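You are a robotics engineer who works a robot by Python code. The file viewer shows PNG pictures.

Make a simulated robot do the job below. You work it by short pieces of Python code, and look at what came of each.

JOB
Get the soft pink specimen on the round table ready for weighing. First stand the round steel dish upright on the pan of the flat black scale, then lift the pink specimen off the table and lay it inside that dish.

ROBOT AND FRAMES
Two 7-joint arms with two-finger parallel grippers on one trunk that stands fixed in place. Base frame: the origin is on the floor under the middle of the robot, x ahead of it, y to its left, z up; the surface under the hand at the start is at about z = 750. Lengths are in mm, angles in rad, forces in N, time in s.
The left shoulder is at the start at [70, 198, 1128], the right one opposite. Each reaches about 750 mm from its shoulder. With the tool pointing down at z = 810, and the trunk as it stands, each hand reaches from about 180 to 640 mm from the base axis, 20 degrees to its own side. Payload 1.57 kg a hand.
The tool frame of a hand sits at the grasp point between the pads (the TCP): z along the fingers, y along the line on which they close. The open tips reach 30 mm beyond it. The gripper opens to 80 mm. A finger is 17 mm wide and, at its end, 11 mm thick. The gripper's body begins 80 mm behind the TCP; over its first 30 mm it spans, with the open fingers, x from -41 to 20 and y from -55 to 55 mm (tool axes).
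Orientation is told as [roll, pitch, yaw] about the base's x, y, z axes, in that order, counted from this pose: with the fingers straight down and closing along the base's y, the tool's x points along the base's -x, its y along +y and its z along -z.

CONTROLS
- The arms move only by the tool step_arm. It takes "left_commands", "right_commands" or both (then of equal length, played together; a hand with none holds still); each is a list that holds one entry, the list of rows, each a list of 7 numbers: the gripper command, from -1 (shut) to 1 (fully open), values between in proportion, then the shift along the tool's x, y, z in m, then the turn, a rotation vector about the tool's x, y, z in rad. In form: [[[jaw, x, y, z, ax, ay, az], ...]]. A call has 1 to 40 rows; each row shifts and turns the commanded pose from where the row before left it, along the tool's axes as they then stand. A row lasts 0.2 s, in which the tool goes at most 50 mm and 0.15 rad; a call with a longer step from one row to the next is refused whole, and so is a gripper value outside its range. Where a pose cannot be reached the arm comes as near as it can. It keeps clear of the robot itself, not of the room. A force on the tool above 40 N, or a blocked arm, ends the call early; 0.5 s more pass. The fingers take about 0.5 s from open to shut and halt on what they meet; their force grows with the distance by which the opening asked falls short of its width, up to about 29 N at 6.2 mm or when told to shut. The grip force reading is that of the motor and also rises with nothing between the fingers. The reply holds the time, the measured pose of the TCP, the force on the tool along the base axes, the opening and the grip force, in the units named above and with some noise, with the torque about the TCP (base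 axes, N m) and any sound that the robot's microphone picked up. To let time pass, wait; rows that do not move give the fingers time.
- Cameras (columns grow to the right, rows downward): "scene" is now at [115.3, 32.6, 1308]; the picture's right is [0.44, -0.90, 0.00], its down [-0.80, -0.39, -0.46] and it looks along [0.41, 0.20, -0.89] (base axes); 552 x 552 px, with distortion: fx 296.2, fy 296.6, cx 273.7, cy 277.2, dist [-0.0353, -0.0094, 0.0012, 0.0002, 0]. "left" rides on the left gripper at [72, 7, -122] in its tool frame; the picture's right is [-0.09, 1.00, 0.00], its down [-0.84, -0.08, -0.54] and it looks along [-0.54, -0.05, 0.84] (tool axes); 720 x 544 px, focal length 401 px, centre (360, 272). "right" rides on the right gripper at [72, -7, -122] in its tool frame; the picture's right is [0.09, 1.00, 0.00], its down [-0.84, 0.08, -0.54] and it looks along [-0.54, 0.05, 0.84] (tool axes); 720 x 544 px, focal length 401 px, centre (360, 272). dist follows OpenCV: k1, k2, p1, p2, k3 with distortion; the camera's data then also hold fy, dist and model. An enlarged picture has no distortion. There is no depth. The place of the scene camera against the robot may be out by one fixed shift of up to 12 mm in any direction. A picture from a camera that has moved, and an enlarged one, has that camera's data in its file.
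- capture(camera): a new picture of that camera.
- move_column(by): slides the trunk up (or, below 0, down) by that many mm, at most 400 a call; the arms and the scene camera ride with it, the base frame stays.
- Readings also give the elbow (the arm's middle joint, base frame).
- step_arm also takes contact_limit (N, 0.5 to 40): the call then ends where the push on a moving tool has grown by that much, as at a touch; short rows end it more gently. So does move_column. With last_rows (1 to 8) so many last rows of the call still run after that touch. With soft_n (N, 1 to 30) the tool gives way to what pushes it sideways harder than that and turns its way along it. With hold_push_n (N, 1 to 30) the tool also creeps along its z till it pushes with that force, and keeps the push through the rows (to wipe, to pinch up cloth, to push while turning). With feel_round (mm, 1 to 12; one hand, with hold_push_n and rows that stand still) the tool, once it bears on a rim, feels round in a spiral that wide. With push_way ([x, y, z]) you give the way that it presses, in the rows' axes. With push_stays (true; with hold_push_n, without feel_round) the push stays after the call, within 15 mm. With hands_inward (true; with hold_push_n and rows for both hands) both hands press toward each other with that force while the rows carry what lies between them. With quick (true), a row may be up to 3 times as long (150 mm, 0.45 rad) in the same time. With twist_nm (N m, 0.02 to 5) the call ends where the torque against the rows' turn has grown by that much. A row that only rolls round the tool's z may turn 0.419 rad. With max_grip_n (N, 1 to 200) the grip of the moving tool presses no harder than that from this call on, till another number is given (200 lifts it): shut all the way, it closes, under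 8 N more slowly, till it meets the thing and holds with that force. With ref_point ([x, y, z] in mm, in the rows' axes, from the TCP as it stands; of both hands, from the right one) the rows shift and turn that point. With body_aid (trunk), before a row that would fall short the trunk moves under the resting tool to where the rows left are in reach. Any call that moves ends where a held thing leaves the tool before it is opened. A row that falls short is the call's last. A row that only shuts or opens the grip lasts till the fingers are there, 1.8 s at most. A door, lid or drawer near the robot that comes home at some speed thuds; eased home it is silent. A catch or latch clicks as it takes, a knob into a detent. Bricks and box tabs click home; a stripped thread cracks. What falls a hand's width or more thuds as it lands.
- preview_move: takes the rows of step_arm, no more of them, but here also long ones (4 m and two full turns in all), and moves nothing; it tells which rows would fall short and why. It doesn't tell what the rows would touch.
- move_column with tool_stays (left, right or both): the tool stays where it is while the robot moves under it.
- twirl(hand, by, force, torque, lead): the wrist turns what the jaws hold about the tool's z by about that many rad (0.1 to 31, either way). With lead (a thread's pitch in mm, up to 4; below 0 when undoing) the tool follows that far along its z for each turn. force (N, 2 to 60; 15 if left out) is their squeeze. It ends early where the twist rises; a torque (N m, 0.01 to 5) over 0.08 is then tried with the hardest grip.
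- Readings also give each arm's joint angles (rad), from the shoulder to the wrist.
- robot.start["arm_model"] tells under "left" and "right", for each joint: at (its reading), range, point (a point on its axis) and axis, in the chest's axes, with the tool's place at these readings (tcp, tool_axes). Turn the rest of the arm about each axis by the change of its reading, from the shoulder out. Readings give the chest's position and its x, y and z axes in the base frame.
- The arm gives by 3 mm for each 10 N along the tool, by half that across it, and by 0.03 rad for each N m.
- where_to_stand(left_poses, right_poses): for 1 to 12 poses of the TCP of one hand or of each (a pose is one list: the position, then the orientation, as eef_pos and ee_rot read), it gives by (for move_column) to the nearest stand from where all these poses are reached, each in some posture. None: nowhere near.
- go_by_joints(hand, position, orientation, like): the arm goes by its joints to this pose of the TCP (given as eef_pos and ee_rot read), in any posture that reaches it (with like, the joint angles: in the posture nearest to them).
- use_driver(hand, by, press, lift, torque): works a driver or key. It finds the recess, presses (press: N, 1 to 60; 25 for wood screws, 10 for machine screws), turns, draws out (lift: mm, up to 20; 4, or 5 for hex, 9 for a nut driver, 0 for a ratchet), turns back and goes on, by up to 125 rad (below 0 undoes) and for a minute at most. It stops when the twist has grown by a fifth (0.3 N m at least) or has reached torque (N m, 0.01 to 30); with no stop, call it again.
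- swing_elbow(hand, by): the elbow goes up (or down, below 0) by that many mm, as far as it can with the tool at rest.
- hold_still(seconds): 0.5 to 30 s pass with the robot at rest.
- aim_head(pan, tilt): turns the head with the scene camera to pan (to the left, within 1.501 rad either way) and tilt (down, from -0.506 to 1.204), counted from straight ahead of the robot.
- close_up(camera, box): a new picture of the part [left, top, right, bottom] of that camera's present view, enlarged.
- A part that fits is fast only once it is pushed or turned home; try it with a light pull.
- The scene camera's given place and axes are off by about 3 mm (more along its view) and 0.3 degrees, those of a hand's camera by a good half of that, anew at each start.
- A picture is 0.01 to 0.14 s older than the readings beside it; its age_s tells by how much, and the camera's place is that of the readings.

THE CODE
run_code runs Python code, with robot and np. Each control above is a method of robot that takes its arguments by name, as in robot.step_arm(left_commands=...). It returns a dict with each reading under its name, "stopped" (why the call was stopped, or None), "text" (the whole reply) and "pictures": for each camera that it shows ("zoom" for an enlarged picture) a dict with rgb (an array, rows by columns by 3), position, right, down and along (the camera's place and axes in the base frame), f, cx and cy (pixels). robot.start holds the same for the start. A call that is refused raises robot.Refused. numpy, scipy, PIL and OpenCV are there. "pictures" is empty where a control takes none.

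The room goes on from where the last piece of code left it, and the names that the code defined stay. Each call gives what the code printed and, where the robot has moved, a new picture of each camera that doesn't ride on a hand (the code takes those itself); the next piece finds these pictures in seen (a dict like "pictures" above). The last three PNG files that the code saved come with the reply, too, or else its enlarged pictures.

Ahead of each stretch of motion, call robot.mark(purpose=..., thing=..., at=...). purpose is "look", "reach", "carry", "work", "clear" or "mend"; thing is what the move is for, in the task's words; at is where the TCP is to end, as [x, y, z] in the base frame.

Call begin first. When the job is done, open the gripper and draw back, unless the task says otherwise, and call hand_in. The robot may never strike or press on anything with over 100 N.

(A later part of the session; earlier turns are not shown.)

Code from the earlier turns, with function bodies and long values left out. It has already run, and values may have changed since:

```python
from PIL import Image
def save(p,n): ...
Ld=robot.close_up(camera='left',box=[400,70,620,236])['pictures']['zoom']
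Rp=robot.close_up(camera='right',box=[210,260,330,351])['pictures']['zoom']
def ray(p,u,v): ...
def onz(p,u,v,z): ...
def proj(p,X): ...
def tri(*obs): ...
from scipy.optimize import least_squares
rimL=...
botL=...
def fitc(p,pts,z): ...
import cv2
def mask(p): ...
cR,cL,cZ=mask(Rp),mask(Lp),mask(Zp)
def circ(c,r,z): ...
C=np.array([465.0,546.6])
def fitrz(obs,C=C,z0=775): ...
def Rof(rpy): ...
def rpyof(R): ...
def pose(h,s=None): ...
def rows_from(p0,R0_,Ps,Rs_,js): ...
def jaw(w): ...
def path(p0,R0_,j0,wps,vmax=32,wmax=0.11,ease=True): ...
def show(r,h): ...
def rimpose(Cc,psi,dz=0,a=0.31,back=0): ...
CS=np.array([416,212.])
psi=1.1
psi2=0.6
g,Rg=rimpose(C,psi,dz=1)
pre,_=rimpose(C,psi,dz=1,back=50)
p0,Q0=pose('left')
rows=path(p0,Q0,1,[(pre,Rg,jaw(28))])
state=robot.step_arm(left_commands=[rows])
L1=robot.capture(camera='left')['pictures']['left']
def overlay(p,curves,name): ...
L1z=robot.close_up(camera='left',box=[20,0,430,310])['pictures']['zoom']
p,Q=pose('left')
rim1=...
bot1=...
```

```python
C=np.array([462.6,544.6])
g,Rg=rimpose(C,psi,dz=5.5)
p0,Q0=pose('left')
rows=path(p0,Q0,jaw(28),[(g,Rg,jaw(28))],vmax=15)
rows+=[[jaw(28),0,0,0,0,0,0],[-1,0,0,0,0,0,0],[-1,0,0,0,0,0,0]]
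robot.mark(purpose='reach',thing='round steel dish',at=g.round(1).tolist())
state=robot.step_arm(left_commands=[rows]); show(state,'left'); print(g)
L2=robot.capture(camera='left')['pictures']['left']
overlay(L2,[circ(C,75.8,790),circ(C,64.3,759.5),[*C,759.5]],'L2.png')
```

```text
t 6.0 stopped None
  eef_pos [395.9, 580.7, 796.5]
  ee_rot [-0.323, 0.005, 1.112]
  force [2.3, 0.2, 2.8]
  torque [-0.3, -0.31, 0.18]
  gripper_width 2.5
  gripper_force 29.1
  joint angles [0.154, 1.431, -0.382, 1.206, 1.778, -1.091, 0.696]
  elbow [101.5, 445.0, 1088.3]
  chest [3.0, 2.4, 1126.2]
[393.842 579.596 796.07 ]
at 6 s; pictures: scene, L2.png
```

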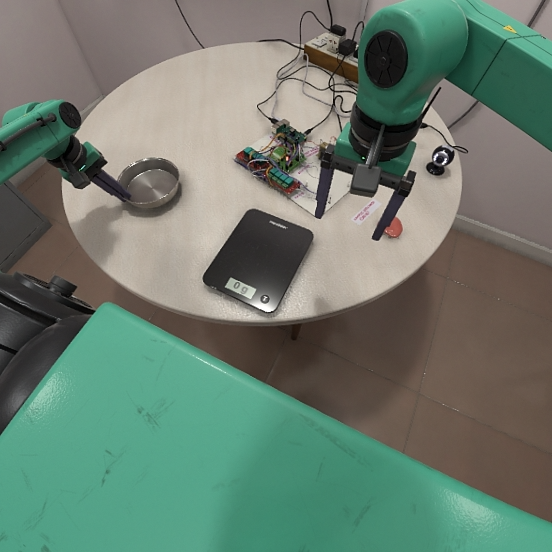

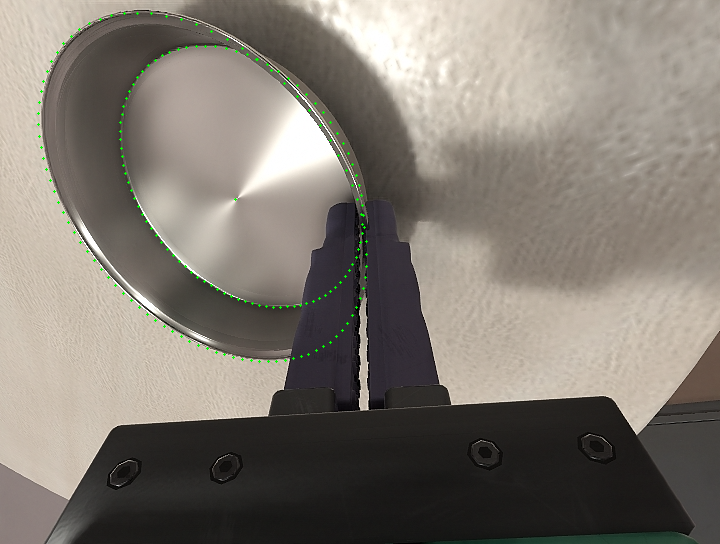

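```python
pg,Qg=pose('left')
pl,Rpl=rimpose(CS,psi2,dz=5.5+18,a=0.34)
Rmid=Rof([-0.335,0,1.08])
rows=path(pg,Qg,-1,[(pg+[0,-2,40],Rmid,-1),(pg+[-5,-50,68],Rof([-0.34,0,1.0]),-1),(pl+[0,0,42],Rpl,-1)],vmax=26)
print(len(rows),robot.preview_move(left_commands=[rows])['text'])
robot.mark(purpose='carry',thing='round steel dish',at=pl.round(1).tolist())
state=robot.step_arm(left_commands=[rows]); show(state,'left'); print(state['text'][-300:])
L3=robot.capture(camera='left')['pictures']['left']; save(L3,'L3.png')
Z3=robot.close_up(camera='scene',box=[170,160,350,340])['pictures']['zoom']; save(Z3,'Z3.png')
R3=robot.capture(camera='right')['pictures']['right']; save(R3,'R3.png')
```

```text
16 every row is in reach
t 9.7 stopped None
  eef_pos [367.7, 273.9, 850.8]
  ee_rot [-0.319, 0.004, 0.594]
  force [0.6, -0.5, -3.3]
  torque [0.16, 0.08, 0.0]
  gripper_width 2.4
  gripper_force 28.9
  joint angles [-0.195, 2.131, -0.283, 2.396, 1.758, -0.531, 1.274]
  elbow [121.1, 413.5, 1246.4]
  chest [2.6, 0.2, 1128.3]
, -2.004]
right_elbow: [316.1, -211.3, 1164.4]
left joints allow a turn about the tool's z of: [4.189, -2.269]
trunk travel left (down, up): [-701.0, 239.0]
chest position: [2.6, 0.2, 1128.3]
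chest axes: [[1.0, 0.0, -0.0029], [0.0, 1.0, -0.0015], [0.0029, 0.0015, 1.0]]
head pan, tilt: [0.459, 1.091]
at 10 s; pictures: scene, L3.png, Z3.png, R3.png
```

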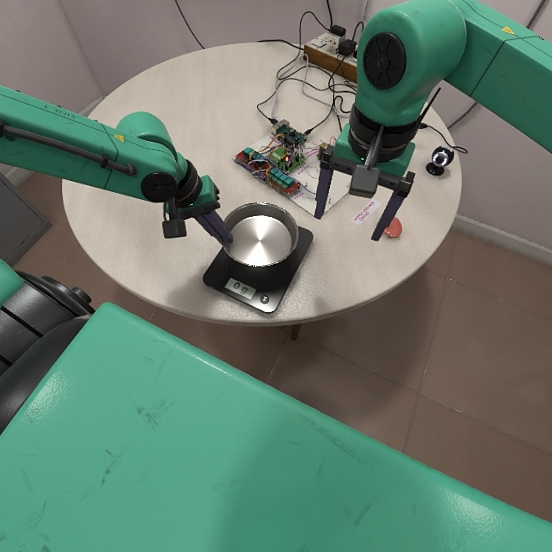

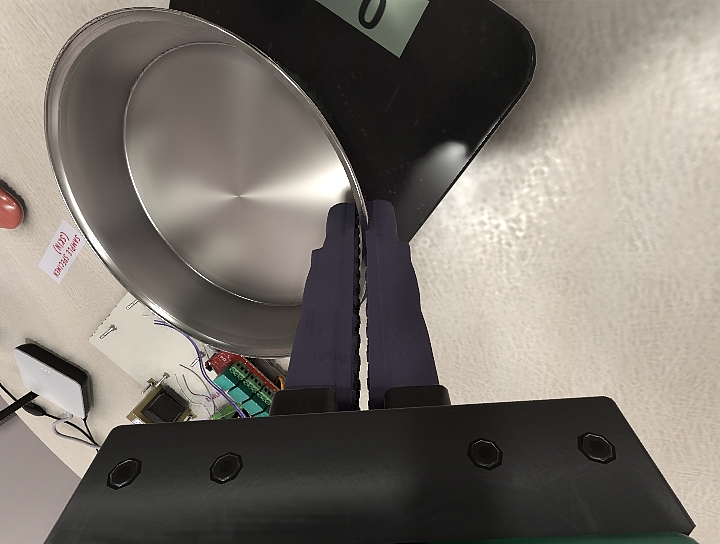

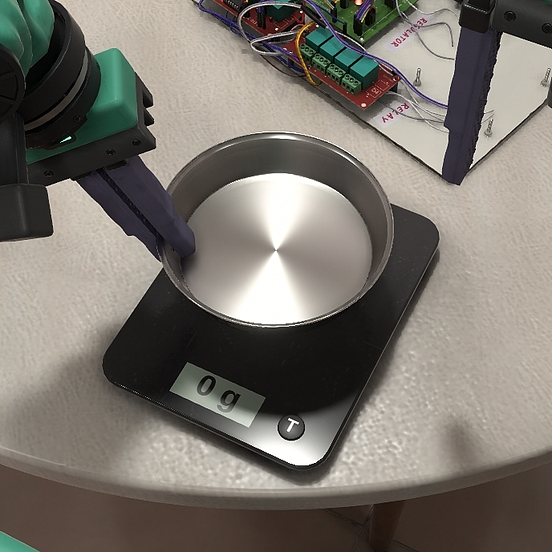

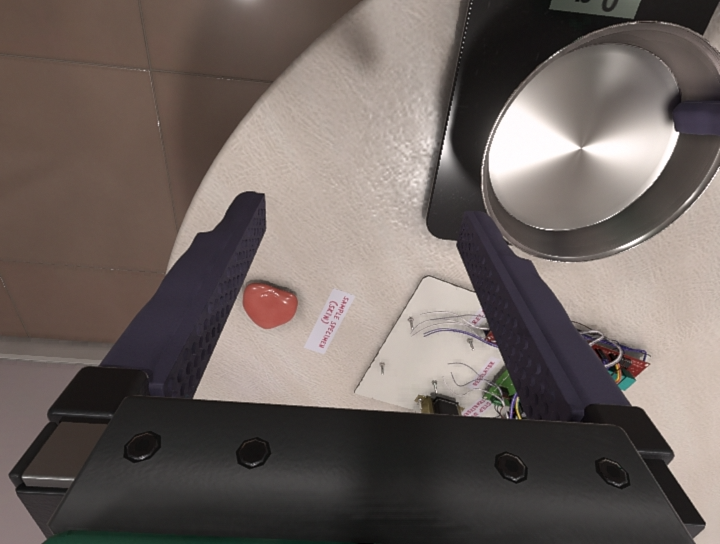

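```python
def corr(p):
    q=dict(p); q['position']=np.array(p['position'])+np.array([0.7,6.1,0]); return q
Z3c=corr(Z3)
print(tri((L3,238,197),(R3,581,148)),tri((L3,238,197),(R3,581,148),(Z3c,276,249)))
print('disp corners',onz(Z3c,266,397,768),onz(Z3c,187,361,768),onz(L3,400,58,768),onz(R3,634,18,768),tri((L3,400,58),(R3,634,18)))
obs=[(L3,q) for q in [(44,110),(52,55),(80,20),(130,6),(190,14),(250,44),(300,88),(340,145),(55,180),(90,245),(150,307),(220,347),(270,357)]]
obs+=[(R3,q) for q in [(482,175),(495,125),(530,75),(580,37),(640,21),(690,28),(490,220),(530,256),(580,262),(640,243),(690,204)]]
obs+=[(Z3c,q) for q in [(276,131),(330,141),(375,175),(394,225),(380,277),(335,315),(276,328),(220,316),(175,283),(172,183),(215,144)]]
def fit3(obs,x0):
    def f(x):
        n=np.array([x[3],x[4],1]);n/=np.linalg.norm(n);out=[]
        for p,q in obs:
            o,d=ray(p,*q);X=o+d*((x[:3]-o)@n)/(d@n);out.append(np.linalg.norm(X-x[:3])-x[5])
        return out
    r=least_squares(f,x0);return r.x,np.abs(r.fun).max()
print(fit3(obs,[412,212,840,0,0,76]))
for cam in (L3,R3,Z3c):
    o=[a for a in obs if a[0] is cam]
    def f(x):
        n=np.array([x[3],x[4],1]);n/=np.linalg.norm(n);out=[]
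        for p,q in o:
            oo,d=ray(p,*q);X=oo+d*((x[:3]-oo)@n)/(d@n);out.append(np.linalg.norm(X-x[:3])-75)
        return out
    print(least_squares(f,[412,212,840,0,0]).x)
```

```text
(array([405.5, 212.5, 816.1]), [array([-0.6, -0.4, -0.3]), array([0.6, 0.4, 0.3])]) (array([405.6, 212.7, 816.4]), [array([-0.4, -0.3, -0.2]), array([0.7, 0.6, 0.5]), array([-0.3, -0.4, -0.3])])
disp corners [327.026 181.6   768.   ] [327.073 242.08  768.   ] [327.264 242.179 768.   ] [326.153 241.136 768.   ] (array([326.8, 241.9, 767.3]), [array([-0.6, -0.2, -0.1]), array([0.6, 0.2, 0.1])])
(array([405.662, 211.767, 845.322,   0.011,  -0.01 ,  75.133]), np.float64(1.8373600091445184))
[405.303 212.545 845.926   0.019  -0.006]
[404.548 210.995 846.614   0.002   0.018]
[408.109 212.7   842.362  -0.009  -0.033]
at 10 s; pictures: none, as the robot has not moved
```

```python
p0,Q0=pose('left')
zs=list(np.linspace(p0[2],819,8)[1:])+list(np.arange(817.2,800,-1.8))
Ps=[np.array([p0[0]+8*min(1,(i+1)/7),p0[1],z]) for i,z in enumerate(zs)]
rows=rows_from(p0,Rof([-0.33,0.002,0.594]),Ps,[Rof([-0.33,0.002,0.594])]*len(Ps),[-1]*len(Ps))
robot.mark(purpose='carry',thing='round steel dish',at=[376,274,812])
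state=robot.step_arm(left_commands=[rows],contact_limit=2.5); show(state,'left')
L4=robot.capture(camera='left')['pictures']['left']; save(L4,'L4.png')
Z4=robot.close_up(camera='scene',box=[170,160,350,340])['pictures']['zoom']; save(Z4,'Z4.png')
```

```text
t 12.6 stopped stopped in row 12 (left hand): the force on the tool changed by as much as was asked; the commanded pose now lies on the row's line, as far along as the tool got
  eef_pos [376.2, 276.1, 814.7]
  ee_rot [-0.321, 0.003, 0.596]
  force [0.1, 1.0, -3.7]
  torque [0.2, 0.08, -0.01]
  gripper_width 2.4
  gripper_force 28.6
  joint angles [-0.424, 2.082, -0.187, 2.318, 1.6, -0.468, 1.356]
  elbow [141.4, 418.6, 1224.2]
  chest [2.6, 1.5, 1128.1]
at 13 s; pictures: scene, L4.png, Z4.png
```

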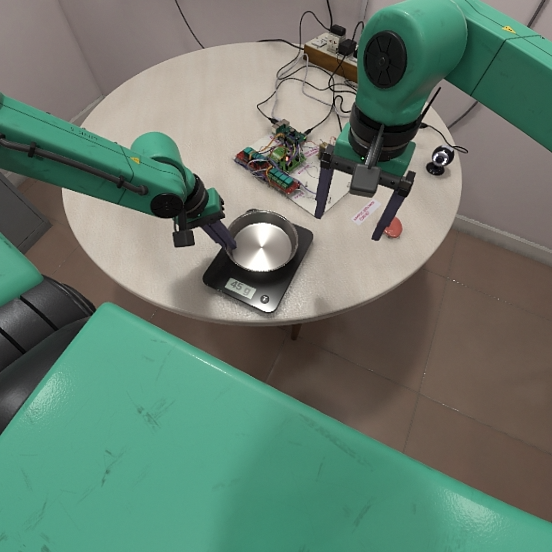

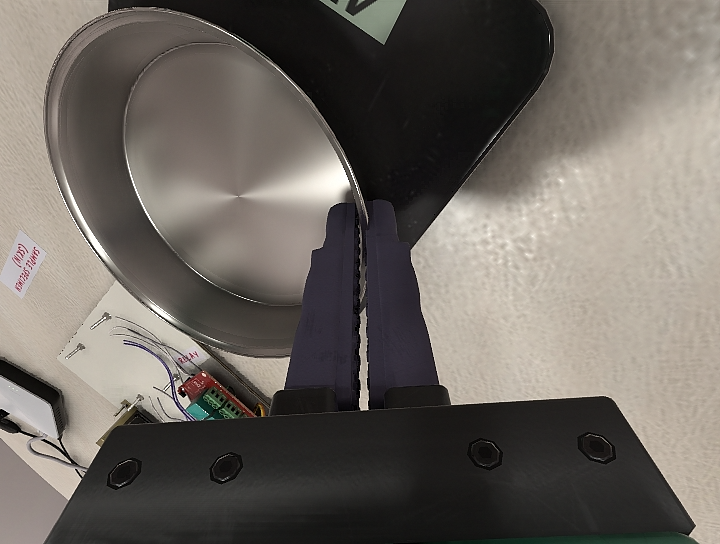

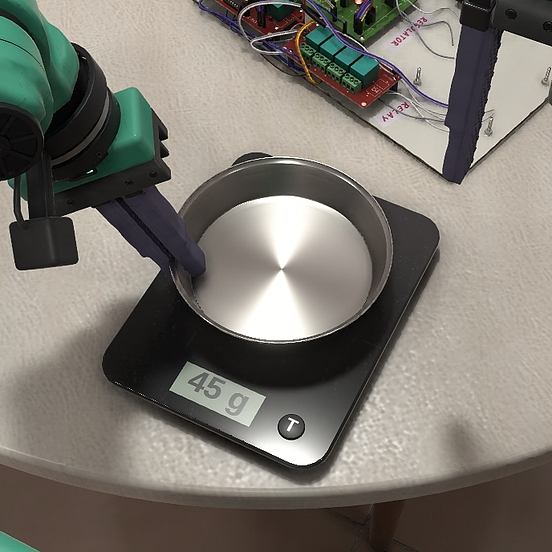

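```python
p0,Q0=pose('left')
p1=p0+[0,0,-1.5]
state=robot.step_arm(left_commands=[rows_from(p0,Q0,[p1],[Q0],[-1])]); show(state,'left')
up=p1-Q0[:,2]*50; end=np.array([370,430,940.])
robot.mark(purpose='clear',thing='round steel dish',at=end.tolist())
rows=[[jaw(26),0,0,0,0,0,0]]+path(p1,Q0,jaw(26),[(up,Q0,jaw(26)),(end,Rof([-0.15,0,0.45]),jaw(26))],vmax=26)
print(robot.preview_move(left_commands=[rows])['text'])
state=robot.step_arm(left_commands=[rows]); show(state,'left')
Z5=robot.close_up(camera='scene',box=[170,160,350,340])['pictures']['zoom']; save(Z5,'Z5.png')
R5=robot.capture(camera='right')['pictures']['right']; save(R5,'R5.png')
L5=robot.capture(camera='left')['pictures']['left']; save(L5,'L5.png')
```

```text
t 13.0 stopped None
  eef_pos [376.3, 275.5, 813.8]
  ee_rot [-0.329, 0.004, 0.597]
  force [0.6, -0.3, -1.3]
  torque [-0.04, 0.0, 0.06]
  gripper_width 2.4
  gripper_force 29.1
  joint angles [-0.422, 2.075, -0.195, 2.316, 1.599, -0.459, 1.349]
  elbow [141.6, 419.4, 1223.5]
  chest [2.5, 1.3, 1128.2]
every row is in reach
t 17.1 stopped None
  eef_pos [370.5, 429.6, 940.6]
  ee_rot [-0.151, 0.003, 0.447]
  force [0.9, -0.3, 0.9]
  torque [0.02, -0.02, -0.02]
  gripper_width 26.5
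  gripper_force 0.0
  joint angles [0.148, 2.115, -0.389, 1.965, 2.157, -1.11, 0.55]
  elbow [78.6, 414.0, 1251.3]
  chest [3.3, 1.9, 1127.9]
at 17 s; pictures: scene, Z5.png, R5.png, L5.png
```

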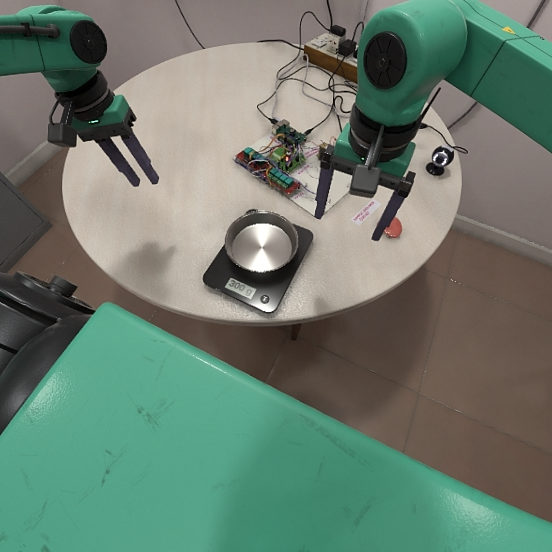

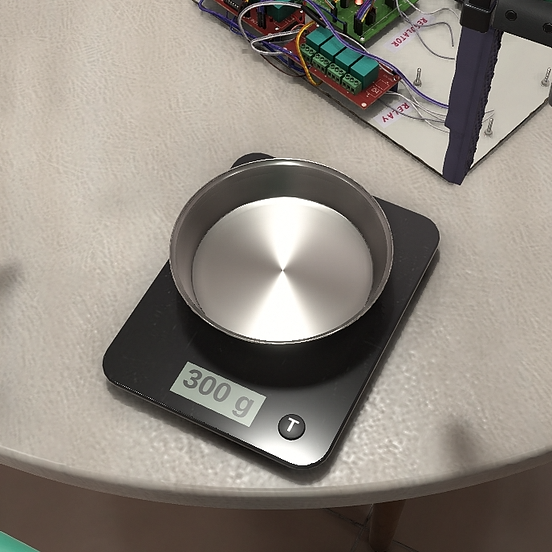

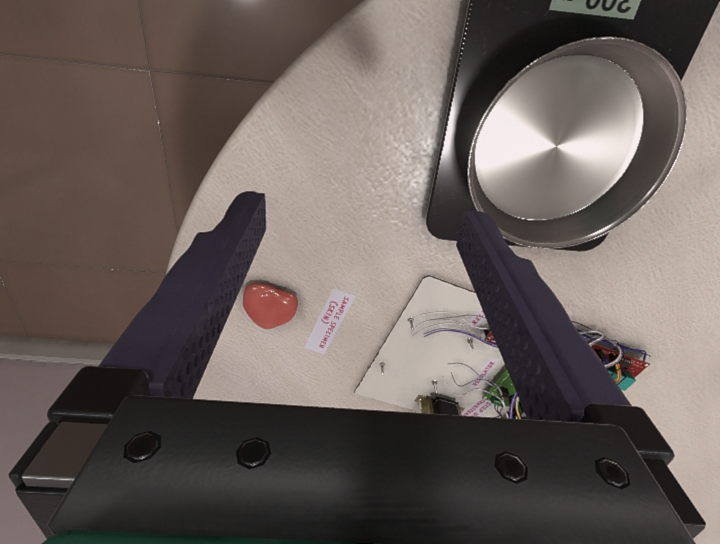

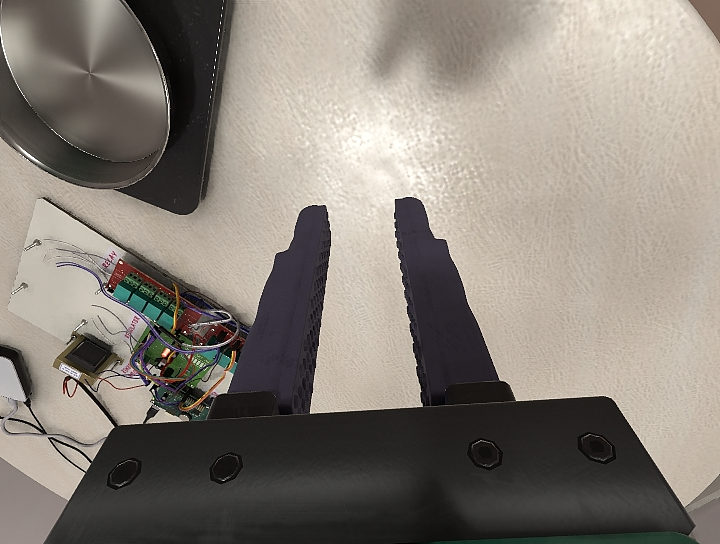

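```python
print('dish floor',tri((L5,90,73),(R5,556,147),(corr(Z5),282,270)))
P=np.array([onz(Rp,*q,757.3)[:2] for q in cR]).astype(np.float32)
M=cv2.moments(P); cen=np.array([M['m10'],M['m01']])/M['m00']; print(cen)
for yaw in np.arange(-0.6,1.61,0.1):
    ey=np.array([-np.sin(yaw),np.cos(yaw)]);ex=np.array([np.cos(yaw),np.sin(yaw)])
    a=(P-cen)@ey;b=(P-cen)@ex
    sl=[]
    for s in (1,-1):
        m=(np.abs(b)<8.5)&(a*s>0); sl.append(np.polyfit(b[m],a[m],1))
    print(round(yaw,1),'w',round(a.max()-a.min(),1),'local',round(sl[0][1]-sl[1][1],1),'mid',round((sl[0][1]+sl[1][1])/2,1),'slopes',round(sl[0][0],2),round(sl[1][0],2),'ext at',b[a.argmax()].round(1),b[a.argmin()].round(1))
```

```text
dish floor (array([413.7, 213.7, 778.9]), [array([0.5, 0.1, 0.1]), array([-0.4,  0.5,  0.2]), array([-0.1, -0.6, -0.3])])
[610.653 -18.554]
-0.6 w 59.5 local 57.3 mid -1.2 slopes -0.05 0.3 ext at -1.9 -7.0
-0.5 w 58.9 local 56.7 mid -0.8 slopes -0.05 0.27 ext at -2.8 -8.8
-0.4 w 58.2 local 56.2 mid -0.4 slopes -0.04 0.22 ext at -2.6 -8.1
-0.3 w 57.4 local 55.9 mid -0.0 slopes -0.06 0.16 ext at -0.3 -9.9
-0.2 w 56.9 local 55.7 mid 0.3 slopes -0.09 0.1 ext at -3.5 -8.9
-0.1 w 57.1 local 55.8 mid 0.6 slopes -0.13 0.07 ext at -9.0 -2.3
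-0.0 w 57.8 local 56.0 mid 1.0 slopes -0.19 0.06 ext at -6.0 0.3
0.1 w 58.5 local 56.4 mid 1.3 slopes -0.22 0.07 ext at -6.0 -1.3
0.2 w 58.9 local 56.9 mid 1.7 slopes -0.23 0.06 ext at -5.6 -2.3
0.3 w 59.0 local 57.3 mid 2.0 slopes -0.18 0.04 ext at -2.4 -3.9
0.4 w 58.9 local 57.5 mid 2.1 slopes -0.04 0.01 ext at -0.3 -1.2
0.5 w 59.1 local 57.3 mid 2.0 slopes 0.16 -0.05 ext at 0.6 1.7
0.6 w 59.4 local 56.9 mid 1.6 slopes 0.34 -0.1 ext at 3.1 5.4
0.7 w 59.8 local 56.4 mid 1.0 slopes 0.45 -0.16 ext at 5.0 7.3
0.8 w 59.9 local 55.8 mid 0.2 slopes 0.47 -0.21 ext at 8.2 6.8
0.9 w 59.8 local 55.2 mid -0.6 slopes 0.4 -0.24 ext at 9.1 7.4
1.0 w 59.5 local 55.1 mid -1.4 slopes 0.29 -0.26 ext at 11.1 6.5
1.1 w 58.9 local 55.2 mid -2.1 slopes 0.17 -0.26 ext at 12.3 6.4
1.2 w 58.1 local 55.6 mid -2.6 slopes 0.05 -0.22 ext at 15.1 5.2
1.3 w 58.0 local 56.0 mid -2.8 slopes -0.06 -0.12 ext at -7.7 2.0
1.4 w 59.1 local 56.4 mid -2.7 slopes -0.17 0.03 ext at -10.1 0.3
1.5 w 59.9 local 56.6 mid -2.3 slopes -0.26 0.18 ext at -7.4 -1.6
1.6 w 60.5 local 56.7 mid -1.6 slopes -0.32 0.3 ext at -8.8 -4.8
at 17 s; pictures: none, as the robot has not moved
```

```python
yaw=0.4; Rs_=Rof([0,-0.25,yaw]); ey=np.array([-np.sin(yaw),np.cos(yaw),0])
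sp=np.array([*cen,757.3])+ey*2.0
gs=sp-Rs_[:,2]*26.3     # tips about 3.7 mm past the widest level
pre=gs-Rs_[:,2]*45
D=np.array([413.7,213.7,778.9]); Rd=Rof([0,-0.25,0.65]); pd_=D+[0,0,7.3]-Rd[:,2]*26.3
p0,Q0=pose('right')
print(gs,pre,robot.preview_move(right_commands=[rows_from(p0,Q0,[pre,gs,gs+[-25,0,85],pd_+[0,0,60],pd_],[Rs_,Rs_,Rs_,Rd,Rd],[1]*5)])['text'])
rows=path(p0,Q0,1,[(pre,Rs_,1)],vmax=28)
robot.mark(purpose='reach',thing='pink specimen',at=gs.round(1).tolist())
state=robot.step_arm(right_commands=[rows]); show(state,'right')
R6=robot.capture(camera='right')['pictures']['right']
overlay(R6,[np.c_[P[::15],np.full(len(P[::15]),757.3)]],'R6.png')
Z6=robot.close_up(camera='scene',box=[340,170,442,272])['pictures']['zoom']; save(Z6,'Z6.png')
```

```text
[603.881 -19.246 782.782] [593.627 -23.582 826.383] right hand would fall short: row 2 (row 2: joint 7 at its end (1 is at the shoulder); short by 36.0 mm and 0.0 rad; another posture of the arm reaches the last pose; with body_aid the robot looks for a place from which the rows are in reach)
t 19.7 stopped None
  eef_pos [594.5, -23.4, 827.7]
  ee_rot [0.002, -0.246, 0.399]
  force [0.3, 0.6, 0.2]
  torque [-0.02, -0.02, -0.02]
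  gripper_width 80.0
  gripper_force 0.2
  joint angles [1.414, 0.164, -1.642, 0.684, -1.628, 1.143, -3.002]
  elbow [316.6, -213.5, 1085.5]
  chest [3.7, 1.7, 1127.9]
at 20 s; pictures: scene, R6.png, Z6.png
```

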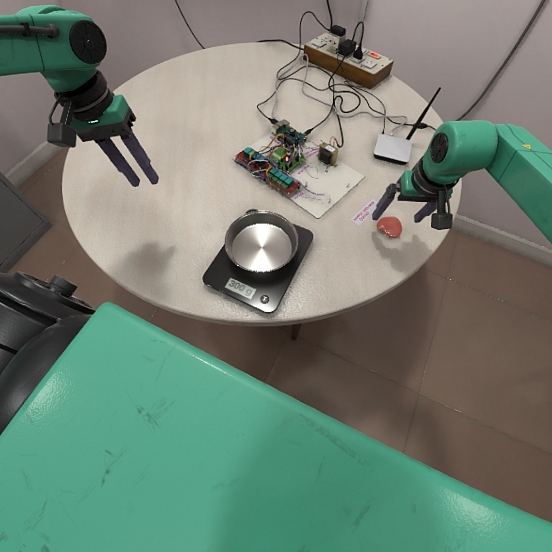

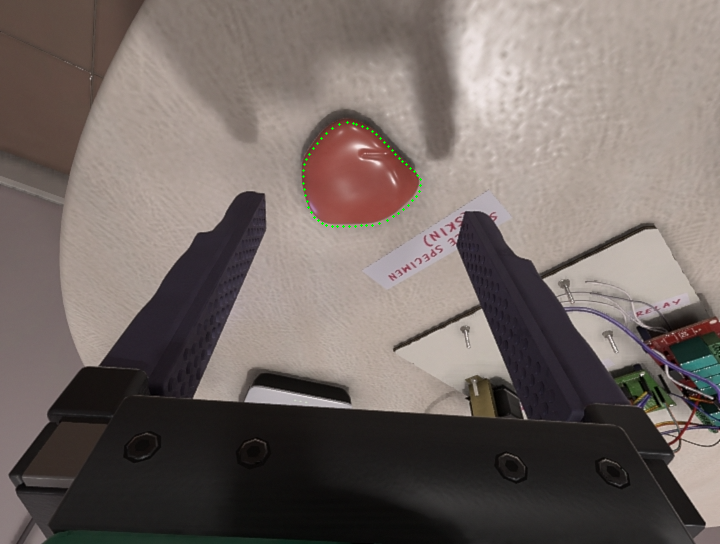

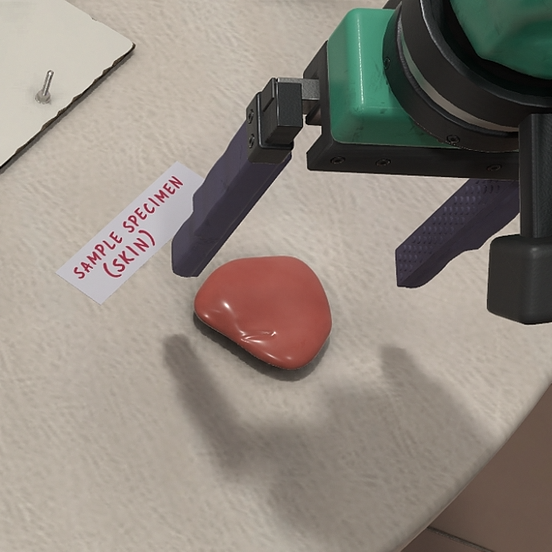

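```python
R6z=robot.close_up(camera='right',box=[270,100,530,296])['pictures']['zoom']; save(R6z,'R6z.png')
c6=mask(R6z)
for z in (755,757.3,759,761):
    P6=np.array([onz(R6z,*q,z)[:2] for q in c6]).astype(np.float32); M=cv2.moments(P6)
    Pa=np.array([onz(Rp,*q,z)[:2] for q in cR]).astype(np.float32); Ma=cv2.moments(Pa)
    print(z,np.array([M['m10'],M['m01']])/M['m00'],M['m00'],np.array([Ma['m10'],Ma['m01']])/Ma['m00'],Ma['m00'])
print([onz(R6,*q,750).round(1) for q in [(494,192),(512,218),(384,290),(362,269)]])
p0,Q0=pose('right')
for yaw in (0.3,0.1,-0.1,-0.2):
    Ry=Rof([0,-0.25,yaw]); g_=np.array([*cen,757.3])-Ry[:,2]*26.3
    Rd=Rof([0,-0.25,0.5]); pd_=D+[0,0,7.3]-Rd[:,2]*26.3
    rows=path(p0,Q0,1,[(g_-Ry[:,2]*18,Ry,1),(g_,Ry,1)])+path(g_,Ry,1,[(g_+[-10,0,45],Ry,1),(g_+[-50,40,85],Ry,1),(pd_+[0,0,55],Rd,1),(pd_,Rd,1)])
    print(yaw,len(rows),robot.preview_move(right_commands=[rows])['text'])
```

```text
755 [611.027 -18.898] 2623.674096154211 [612.484 -19.042] 2651.9035373205934
757.3 [609.611 -19.561] 2554.1358270152796 [610.653 -18.554] 2616.229858882205
759 [608.564 -20.052] 2503.338251392155 [609.3   -18.194] 2590.0175430464587
761 [607.333 -20.628] 2444.2295067446885 [607.708 -17.77 ] 2559.3486040406406
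[array([584.5,  49.6, 750. ]), array([593.1,  70.3, 750. ]), array([681.5,  39.4, 750. ]), array([670.7,  16.6, 750. ])]
0.3 19 every row is in reach
0.1 21 every row is in reach
-0.1 23 every row is in reach
-0.2 24 every row is in reach
at 20 s; pictures: scene, R6z.png
```

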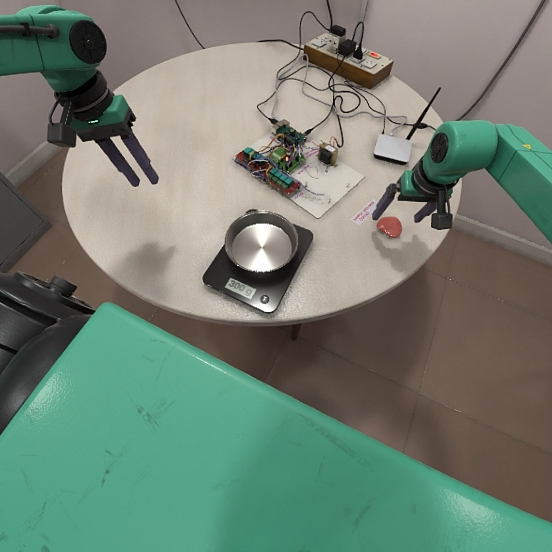

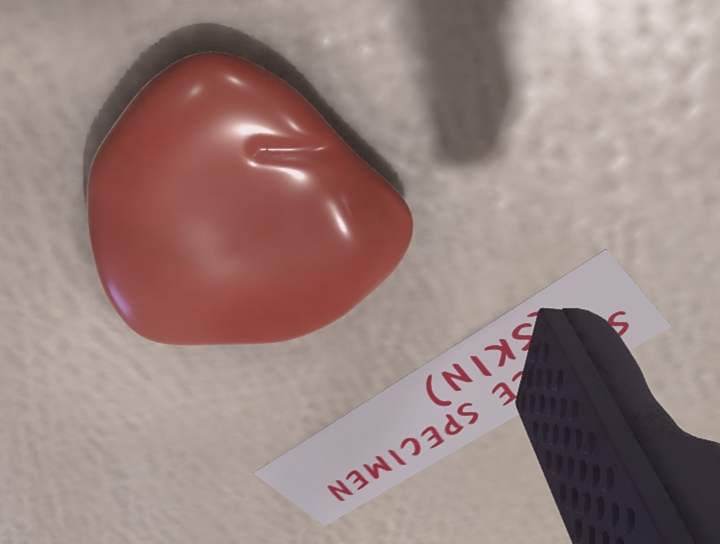

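```python
yaw=0.28; Rs_=Rof([0,-0.25,yaw]); ey=np.array([-np.sin(yaw),np.cos(yaw),0]); ex=np.array([np.cos(yaw),np.sin(yaw),0])
sp=np.array([609.8,-19.3,757.3])+ey*1.9-ex*1.5
gs=sp-Rs_[:,2]*26.0
p0,Q0=pose('right')
rows=path(p0,Q0,1,[(gs-Rs_[:,2]*16,Rs_,1),(gs,Rs_,1)],vmax=8)
pv=robot.preview_move(right_commands=[rows])['text']; print(pv,gs)
if 'every row' in pv:
    robot.mark(purpose='reach',thing='pink specimen',at=gs.round(1).tolist())
    state=robot.step_arm(right_commands=[rows],contact_limit=4); show(state,'right')
    R7=robot.capture(camera='right')['pictures']['right']; save(R7,'R7.png')
    Z7=robot.close_up(camera='scene',box=[340,170,442,272])['pictures']['zoom']; save(Z7,'Z7.png')
```

```text
every row is in reach [601.651 -19.666 782.492]
t 22.7 stopped None
  eef_pos [600.5, -19.9, 783.5]
  ee_rot [-0.001, -0.258, 0.278]
  force [0.3, 0.6, 0.4]
  torque [-0.02, -0.02, 0.02]
  gripper_width 80.0
  gripper_force 0.1
  joint angles [1.325, 0.045, -1.656, 0.48, -1.649, 1.052, -2.953]
  elbow [311.8, -179.7, 1063.7]
  chest [3.7, 1.8, 1127.9]
at 23 s; pictures: scene, R7.png, Z7.png
```

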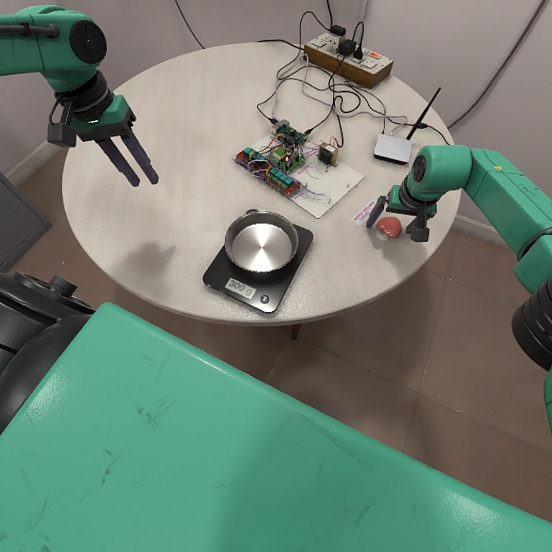

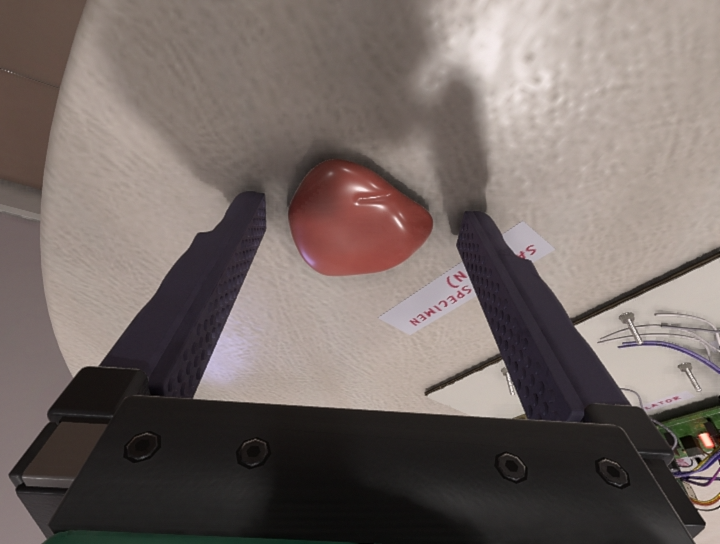

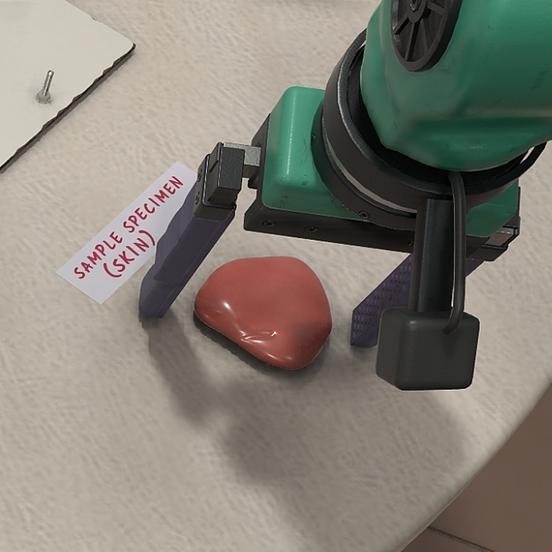

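```python
state=robot.step_arm(right_commands=[[[1,0,0,0.0015,0,0,0],[-1,0,0,0,0,0,0],[-1,0,0,0,0,0,0]]],max_grip_n=5); show(state,'right')
R8=robot.capture(camera='right')['pictures']['right']; save(R8,'R8.png')
Z8=robot.close_up(camera='scene',box=[340,170,442,272])['pictures']['zoom']; save(Z8,'Z8.png')
```

```text
t 25.4 stopped None
  eef_pos [600.2, -20.0, 780.1]
  ee_rot [-0.005, -0.252, 0.283]
  force [-0.6, -0.6, -0.9]
  torque [-0.01, -0.04, 0.0]
  gripper_width 50.5
  gripper_force 2.8
  joint angles [1.323, 0.031, -1.658, 0.461, -1.649, 1.058, -2.96]
  elbow [310.0, -181.4, 1063.9]
  chest [3.6, 1.7, 1127.9]
at 25 s; pictures: scene, R8.png, Z8.png
```

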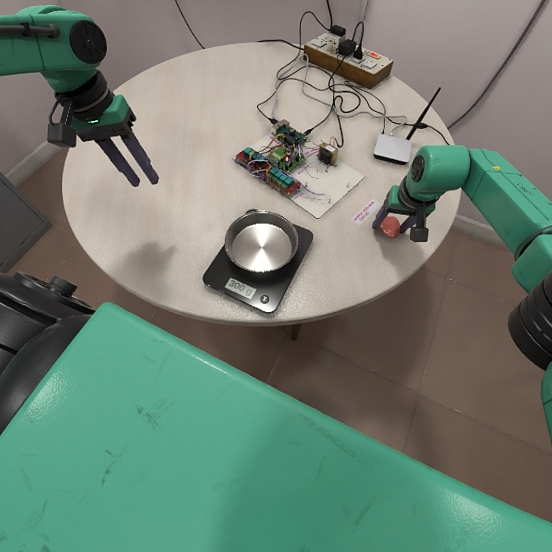

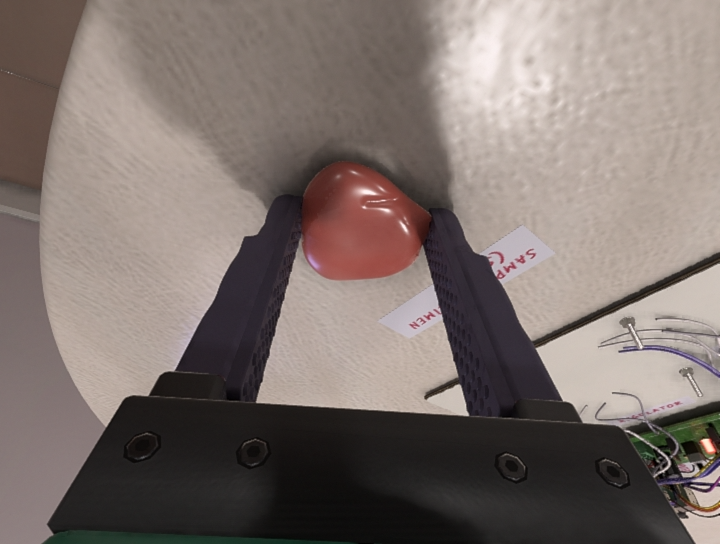

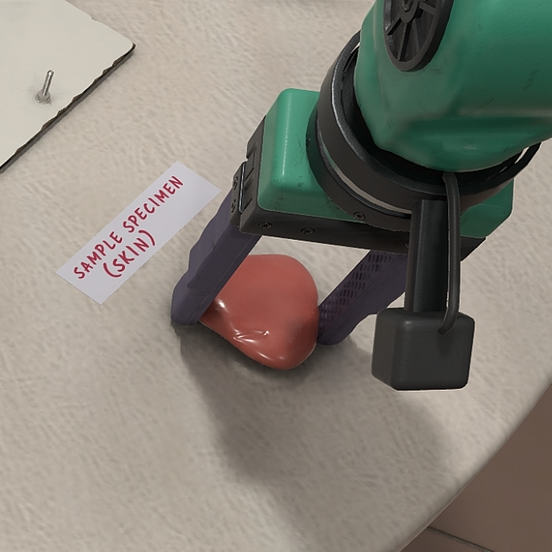

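```python
pgs,Qgs=pose('right')
Rd=Rof([0,-0.25,0.5]); pd_=D+[0,0,7.3]-Rd[:,2]*25
robot.mark(purpose='carry',thing='pink specimen',at=pd_.round(1).tolist())
rows=path(pgs,Qgs,-1,[(pgs+[-8,0,35],Qgs,-1)],vmax=12)
state=robot.step_arm(right_commands=[rows]); show(state,'right')
R9=robot.capture(camera='right')['pictures']['right']; save(R9,'R9.png')
Z9=robot.close_up(camera='scene',box=[340,170,442,272])['pictures']['zoom']; save(Z9,'Z9.png')
```

```text
t 27.2 stopped None
  eef_pos [592.5, -19.6, 816.1]
  ee_rot [0.002, -0.254, 0.28]
  force [-0.5, 0.8, -0.7]
  torque [-0.02, 0.0, 0.01]
  gripper_width 43.8
  gripper_force 4.7
  joint angles [1.401, 0.143, -1.665, 0.682, -1.658, 1.121, -2.85]
  elbow [316.1, -205.4, 1084.2]
  chest [3.7, 1.7, 1127.9]
at 27 s; pictures: scene, R9.png, Z9.png
```

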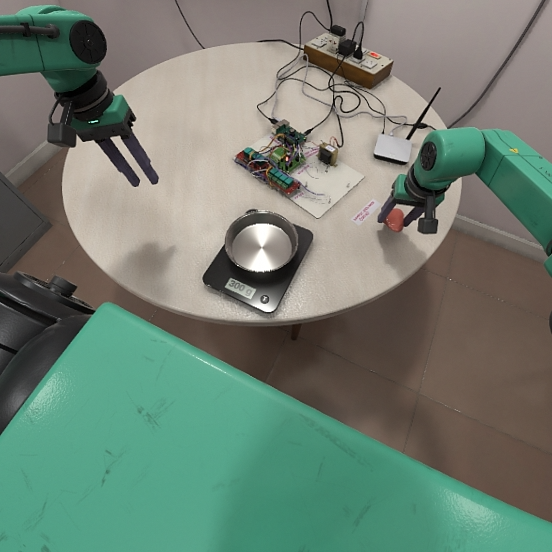

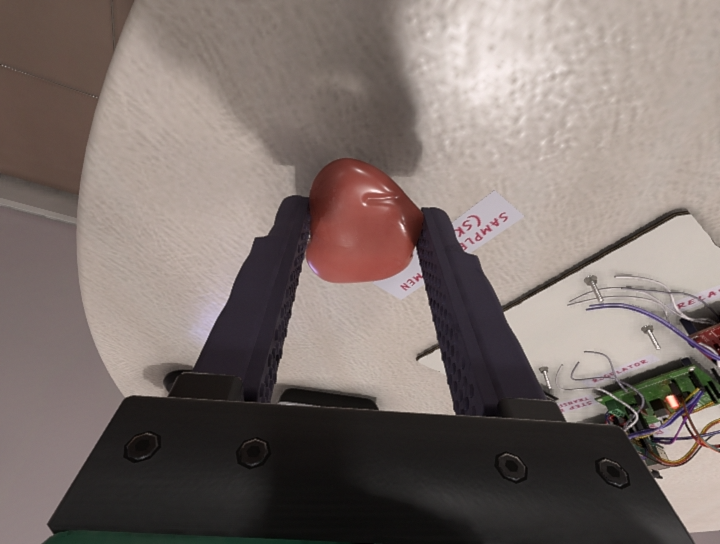

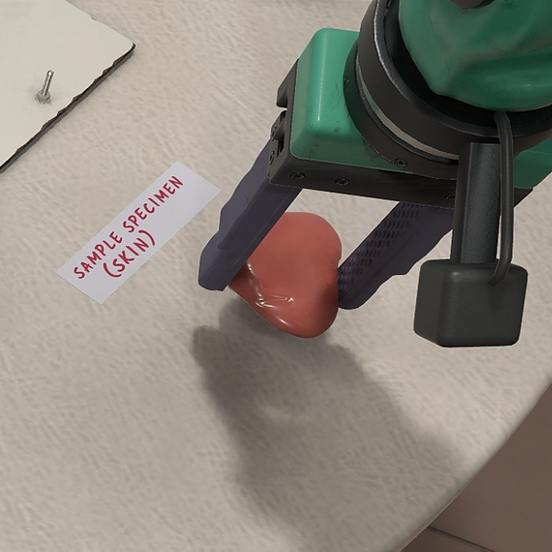

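```python
p0,Q0=pose('right')
rows=path(p0,Q0,-1,[(np.array([545,40,862.]),Rof([0,-0.25,0.3]),-1),(pd_+[5,-8,55],Rd,-1),(pd_+[0,0,14],Rd,-1)],vmax=22)
pv=robot.preview_move(right_commands=[rows])['text']; print(pv,len(rows),pd_)
if 'every row' in pv:
    state=robot.step_arm(right_commands=[rows]); show(state,'right')
    R10=robot.capture(camera='right')['pictures']['right']; overlay(R10,[circ(D,75.3,808.5),circ(D,64.3,779)],'R10.png')
    Z10=robot.close_up(camera='scene',box=[170,160,350,340])['pictures']['zoom']; save(Z10,'Z10.png')
    L10=robot.close_up(camera='left',box=[0,0,300,227])['pictures']['zoom']; save(L10,'L10.png')
```

```text
every row is in reach 18 [408.272 210.735 810.423]
t 31.2 stopped None
  eef_pos [409.1, 209.8, 822.2]
  ee_rot [-0.007, -0.255, 0.496]
  force [0.2, -0.4, -0.1]
  torque [0.0, -0.01, -0.01]
  gripper_width 40.8
  gripper_force 3.2
  joint angles [1.431, -0.349, -1.756, 0.867, -1.773, 1.199, -2.356]
  elbow [291.6, -85.7, 1092.2]
  chest [2.4, 1.5, 1127.7]
at 31 s; pictures: scene, R10.png, Z10.png, L10.png
```

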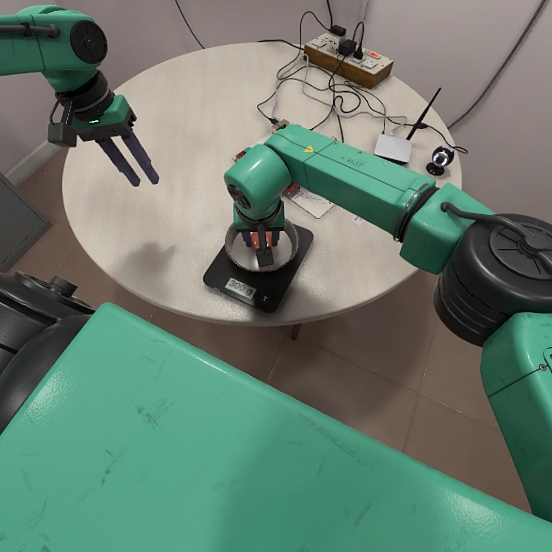

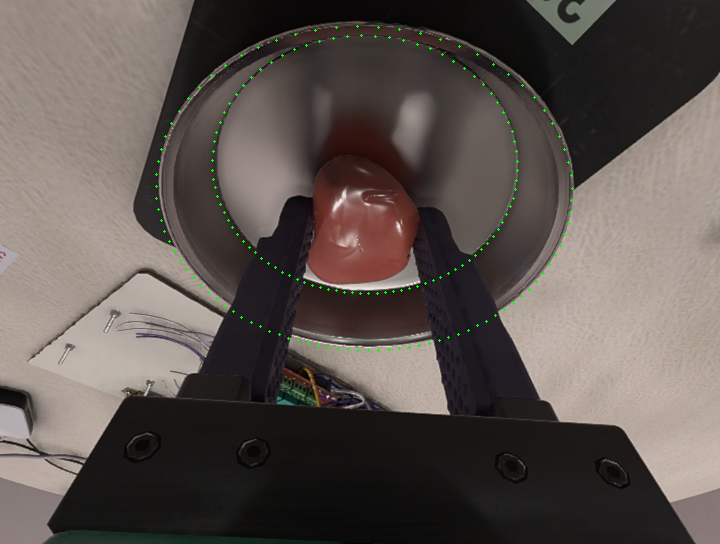

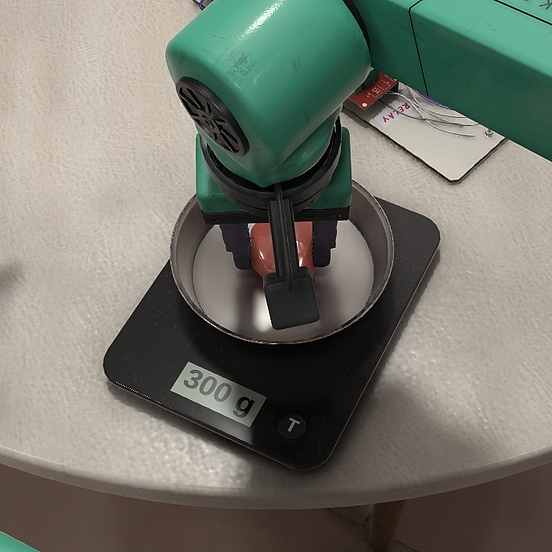

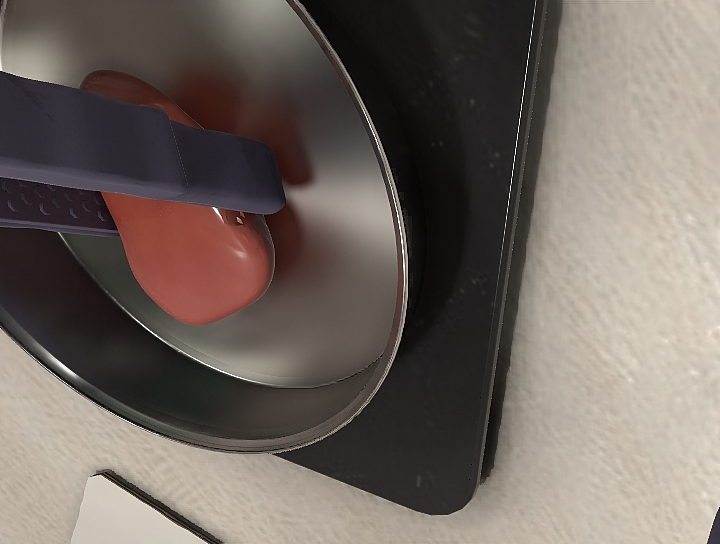

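```python
p0,Q0=pose('right')
Ps=[p0+[0,0,-d] for d in (3,6,8.5,10.3,11.5)]
state=robot.step_arm(right_commands=[rows_from(p0,Q0,Ps,[Q0]*5,[-1]*5)],contact_limit=2.5); show(state,'right')
Z11=robot.close_up(camera='scene',box=[170,160,350,340])['pictures']['zoom']; save(Z11,'Z11.png')
L11=robot.close_up(camera='left',box=[0,0,300,227])['pictures']['zoom']; save(L11,'L11.png')
```

```text
t 32.8 stopped stopped in row 5 (right hand): the force on the tool changed by as much as was asked; the commanded pose now lies on the row's line, as far along as the tool got
  eef_pos [409.6, 210.3, 814.1]
  ee_rot [-0.007, -0.255, 0.496]
  force [-0.6, -0.2, 1.1]
  torque [0.01, 0.01, -0.03]
  gripper_width 40.7
  gripper_force 2.3
  joint angles [1.412, -0.354, -1.766, 0.853, -1.78, 1.183, -2.358]
  elbow [291.2, -85.8, 1084.6]
  chest [2.2, 1.5, 1127.6]
at 33 s; pictures: scene, Z11.png, L11.png
```

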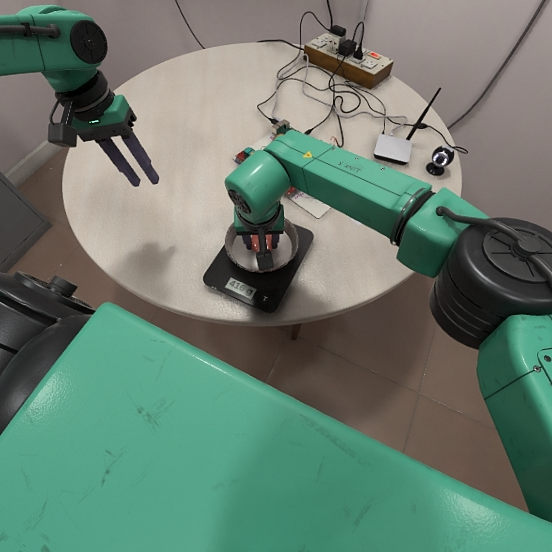

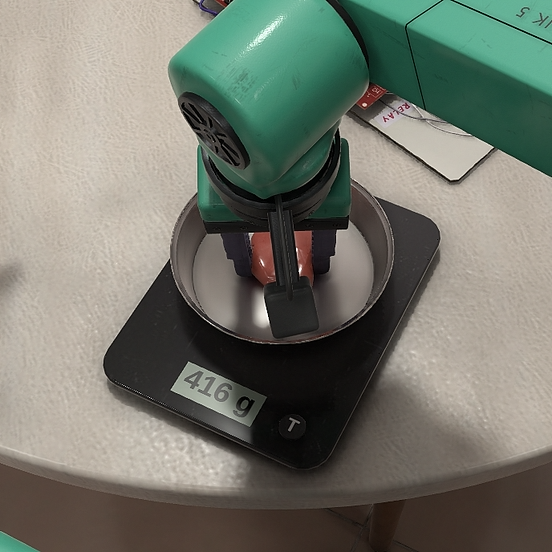

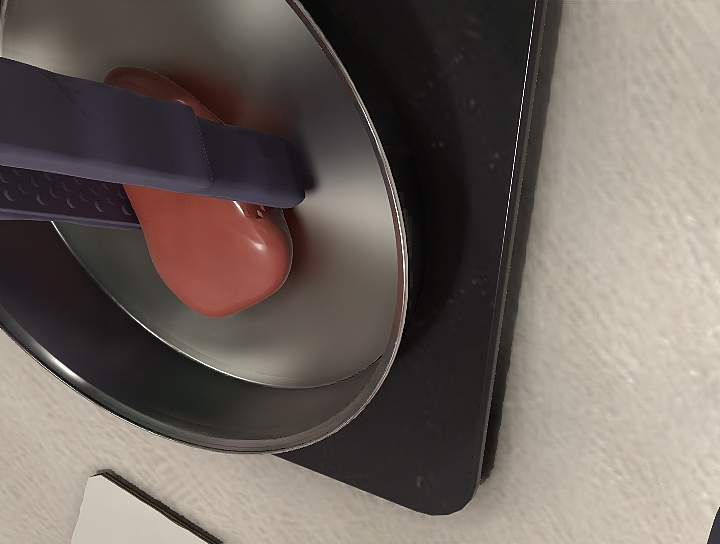

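```python
p0,Q0=pose('right')
end=np.array([420,40,960.])
robot.mark(purpose='clear',thing='pink specimen',at=end.tolist())
rows=[[jaw(w),0,0,0,0,0,0] for w in (52,64,76)]+path(p0,Q0,jaw(76),[(p0+[-4,-3,55],Q0,jaw(76)),(end,Rof([0,-0.15,0.2]),1)],vmax=26)
pv=robot.preview_move(right_commands=[rows])['text']; print(pv)
if 'every row' in pv:
    state=robot.step_arm(right_commands=[rows]); show(state,'right')
    Z12=robot.close_up(camera='scene',box=[170,160,350,340])['pictures']['zoom']; save(Z12,'Z12.png')
    L12=robot.close_up(camera='left',box=[0,0,300,227])['pictures']['zoom']; save(L12,'L12.png')
    Z13=robot.close_up(camera='scene',box=[60,30,470,340])['pictures']['zoom']; save(Z13,'Z13.png')
    print(state['text'])
```

```text
every row is in reach
t 37.3 stopped None
  eef_pos [420.2, 40.0, 958.2]
  ee_rot [0.004, -0.144, 0.201]
  force [-0.3, -0.3, 1.1]
  torque [0.01, 0.01, 0.0]
  gripper_width 78.6
  gripper_force 0.2
  joint angles [1.7, 0.298, -1.574, 1.506, -1.574, 1.531, -2.133]
  elbow [314.0, -244.1, 1158.5]
  chest [1.4, 2.1, 1128.3]
time: 37.3
left_eef_pos: [370.5, 429.7, 940.5]
left_ee_rot: [-0.151, 0.003, 0.447]
left_force: [-0.1, 0.4, -1.0]
left_torque: [-0.01, -0.05, 0.0]
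left_gripper_width: 26.5
left_gripper_force: 0.0
left_joint angles: [0.148, 2.115, -0.389, 1.965, 2.157, -1.112, 0.55]
left_elbow: [76.3, 419.2, 1252.2]
right_eef_pos: [420.2, 40.0, 958.2]
right_ee_rot: [0.004, -0.144, 0.201]
right_force: [-0.3, -0.3, 1.1]
right_torque: [0.01, 0.01, 0.0]
right_gripper_width: 78.6
right_gripper_force: 0.2
right_joint angles: [1.7, 0.298, -1.574, 1.506, -1.574, 1.531, -2.133]
right_elbow: [314.0, -244.1, 1158.5]
right joints allow a turn about the tool's z of: [5.061, -0.873]
trunk travel left (down, up): [-702.0, 238.0]
chest position: [1.4, 2.1, 1128.3]
chest axes: [[1.0, 0.0, -0.0023], [0.0, 1.0, -0.0014], [0.0023, 0.0014, 1.0]]
head pan, tilt: [0.459, 1.091]
at 37 s; pictures: scene, Z12.png, L12.png, Z13.png
```

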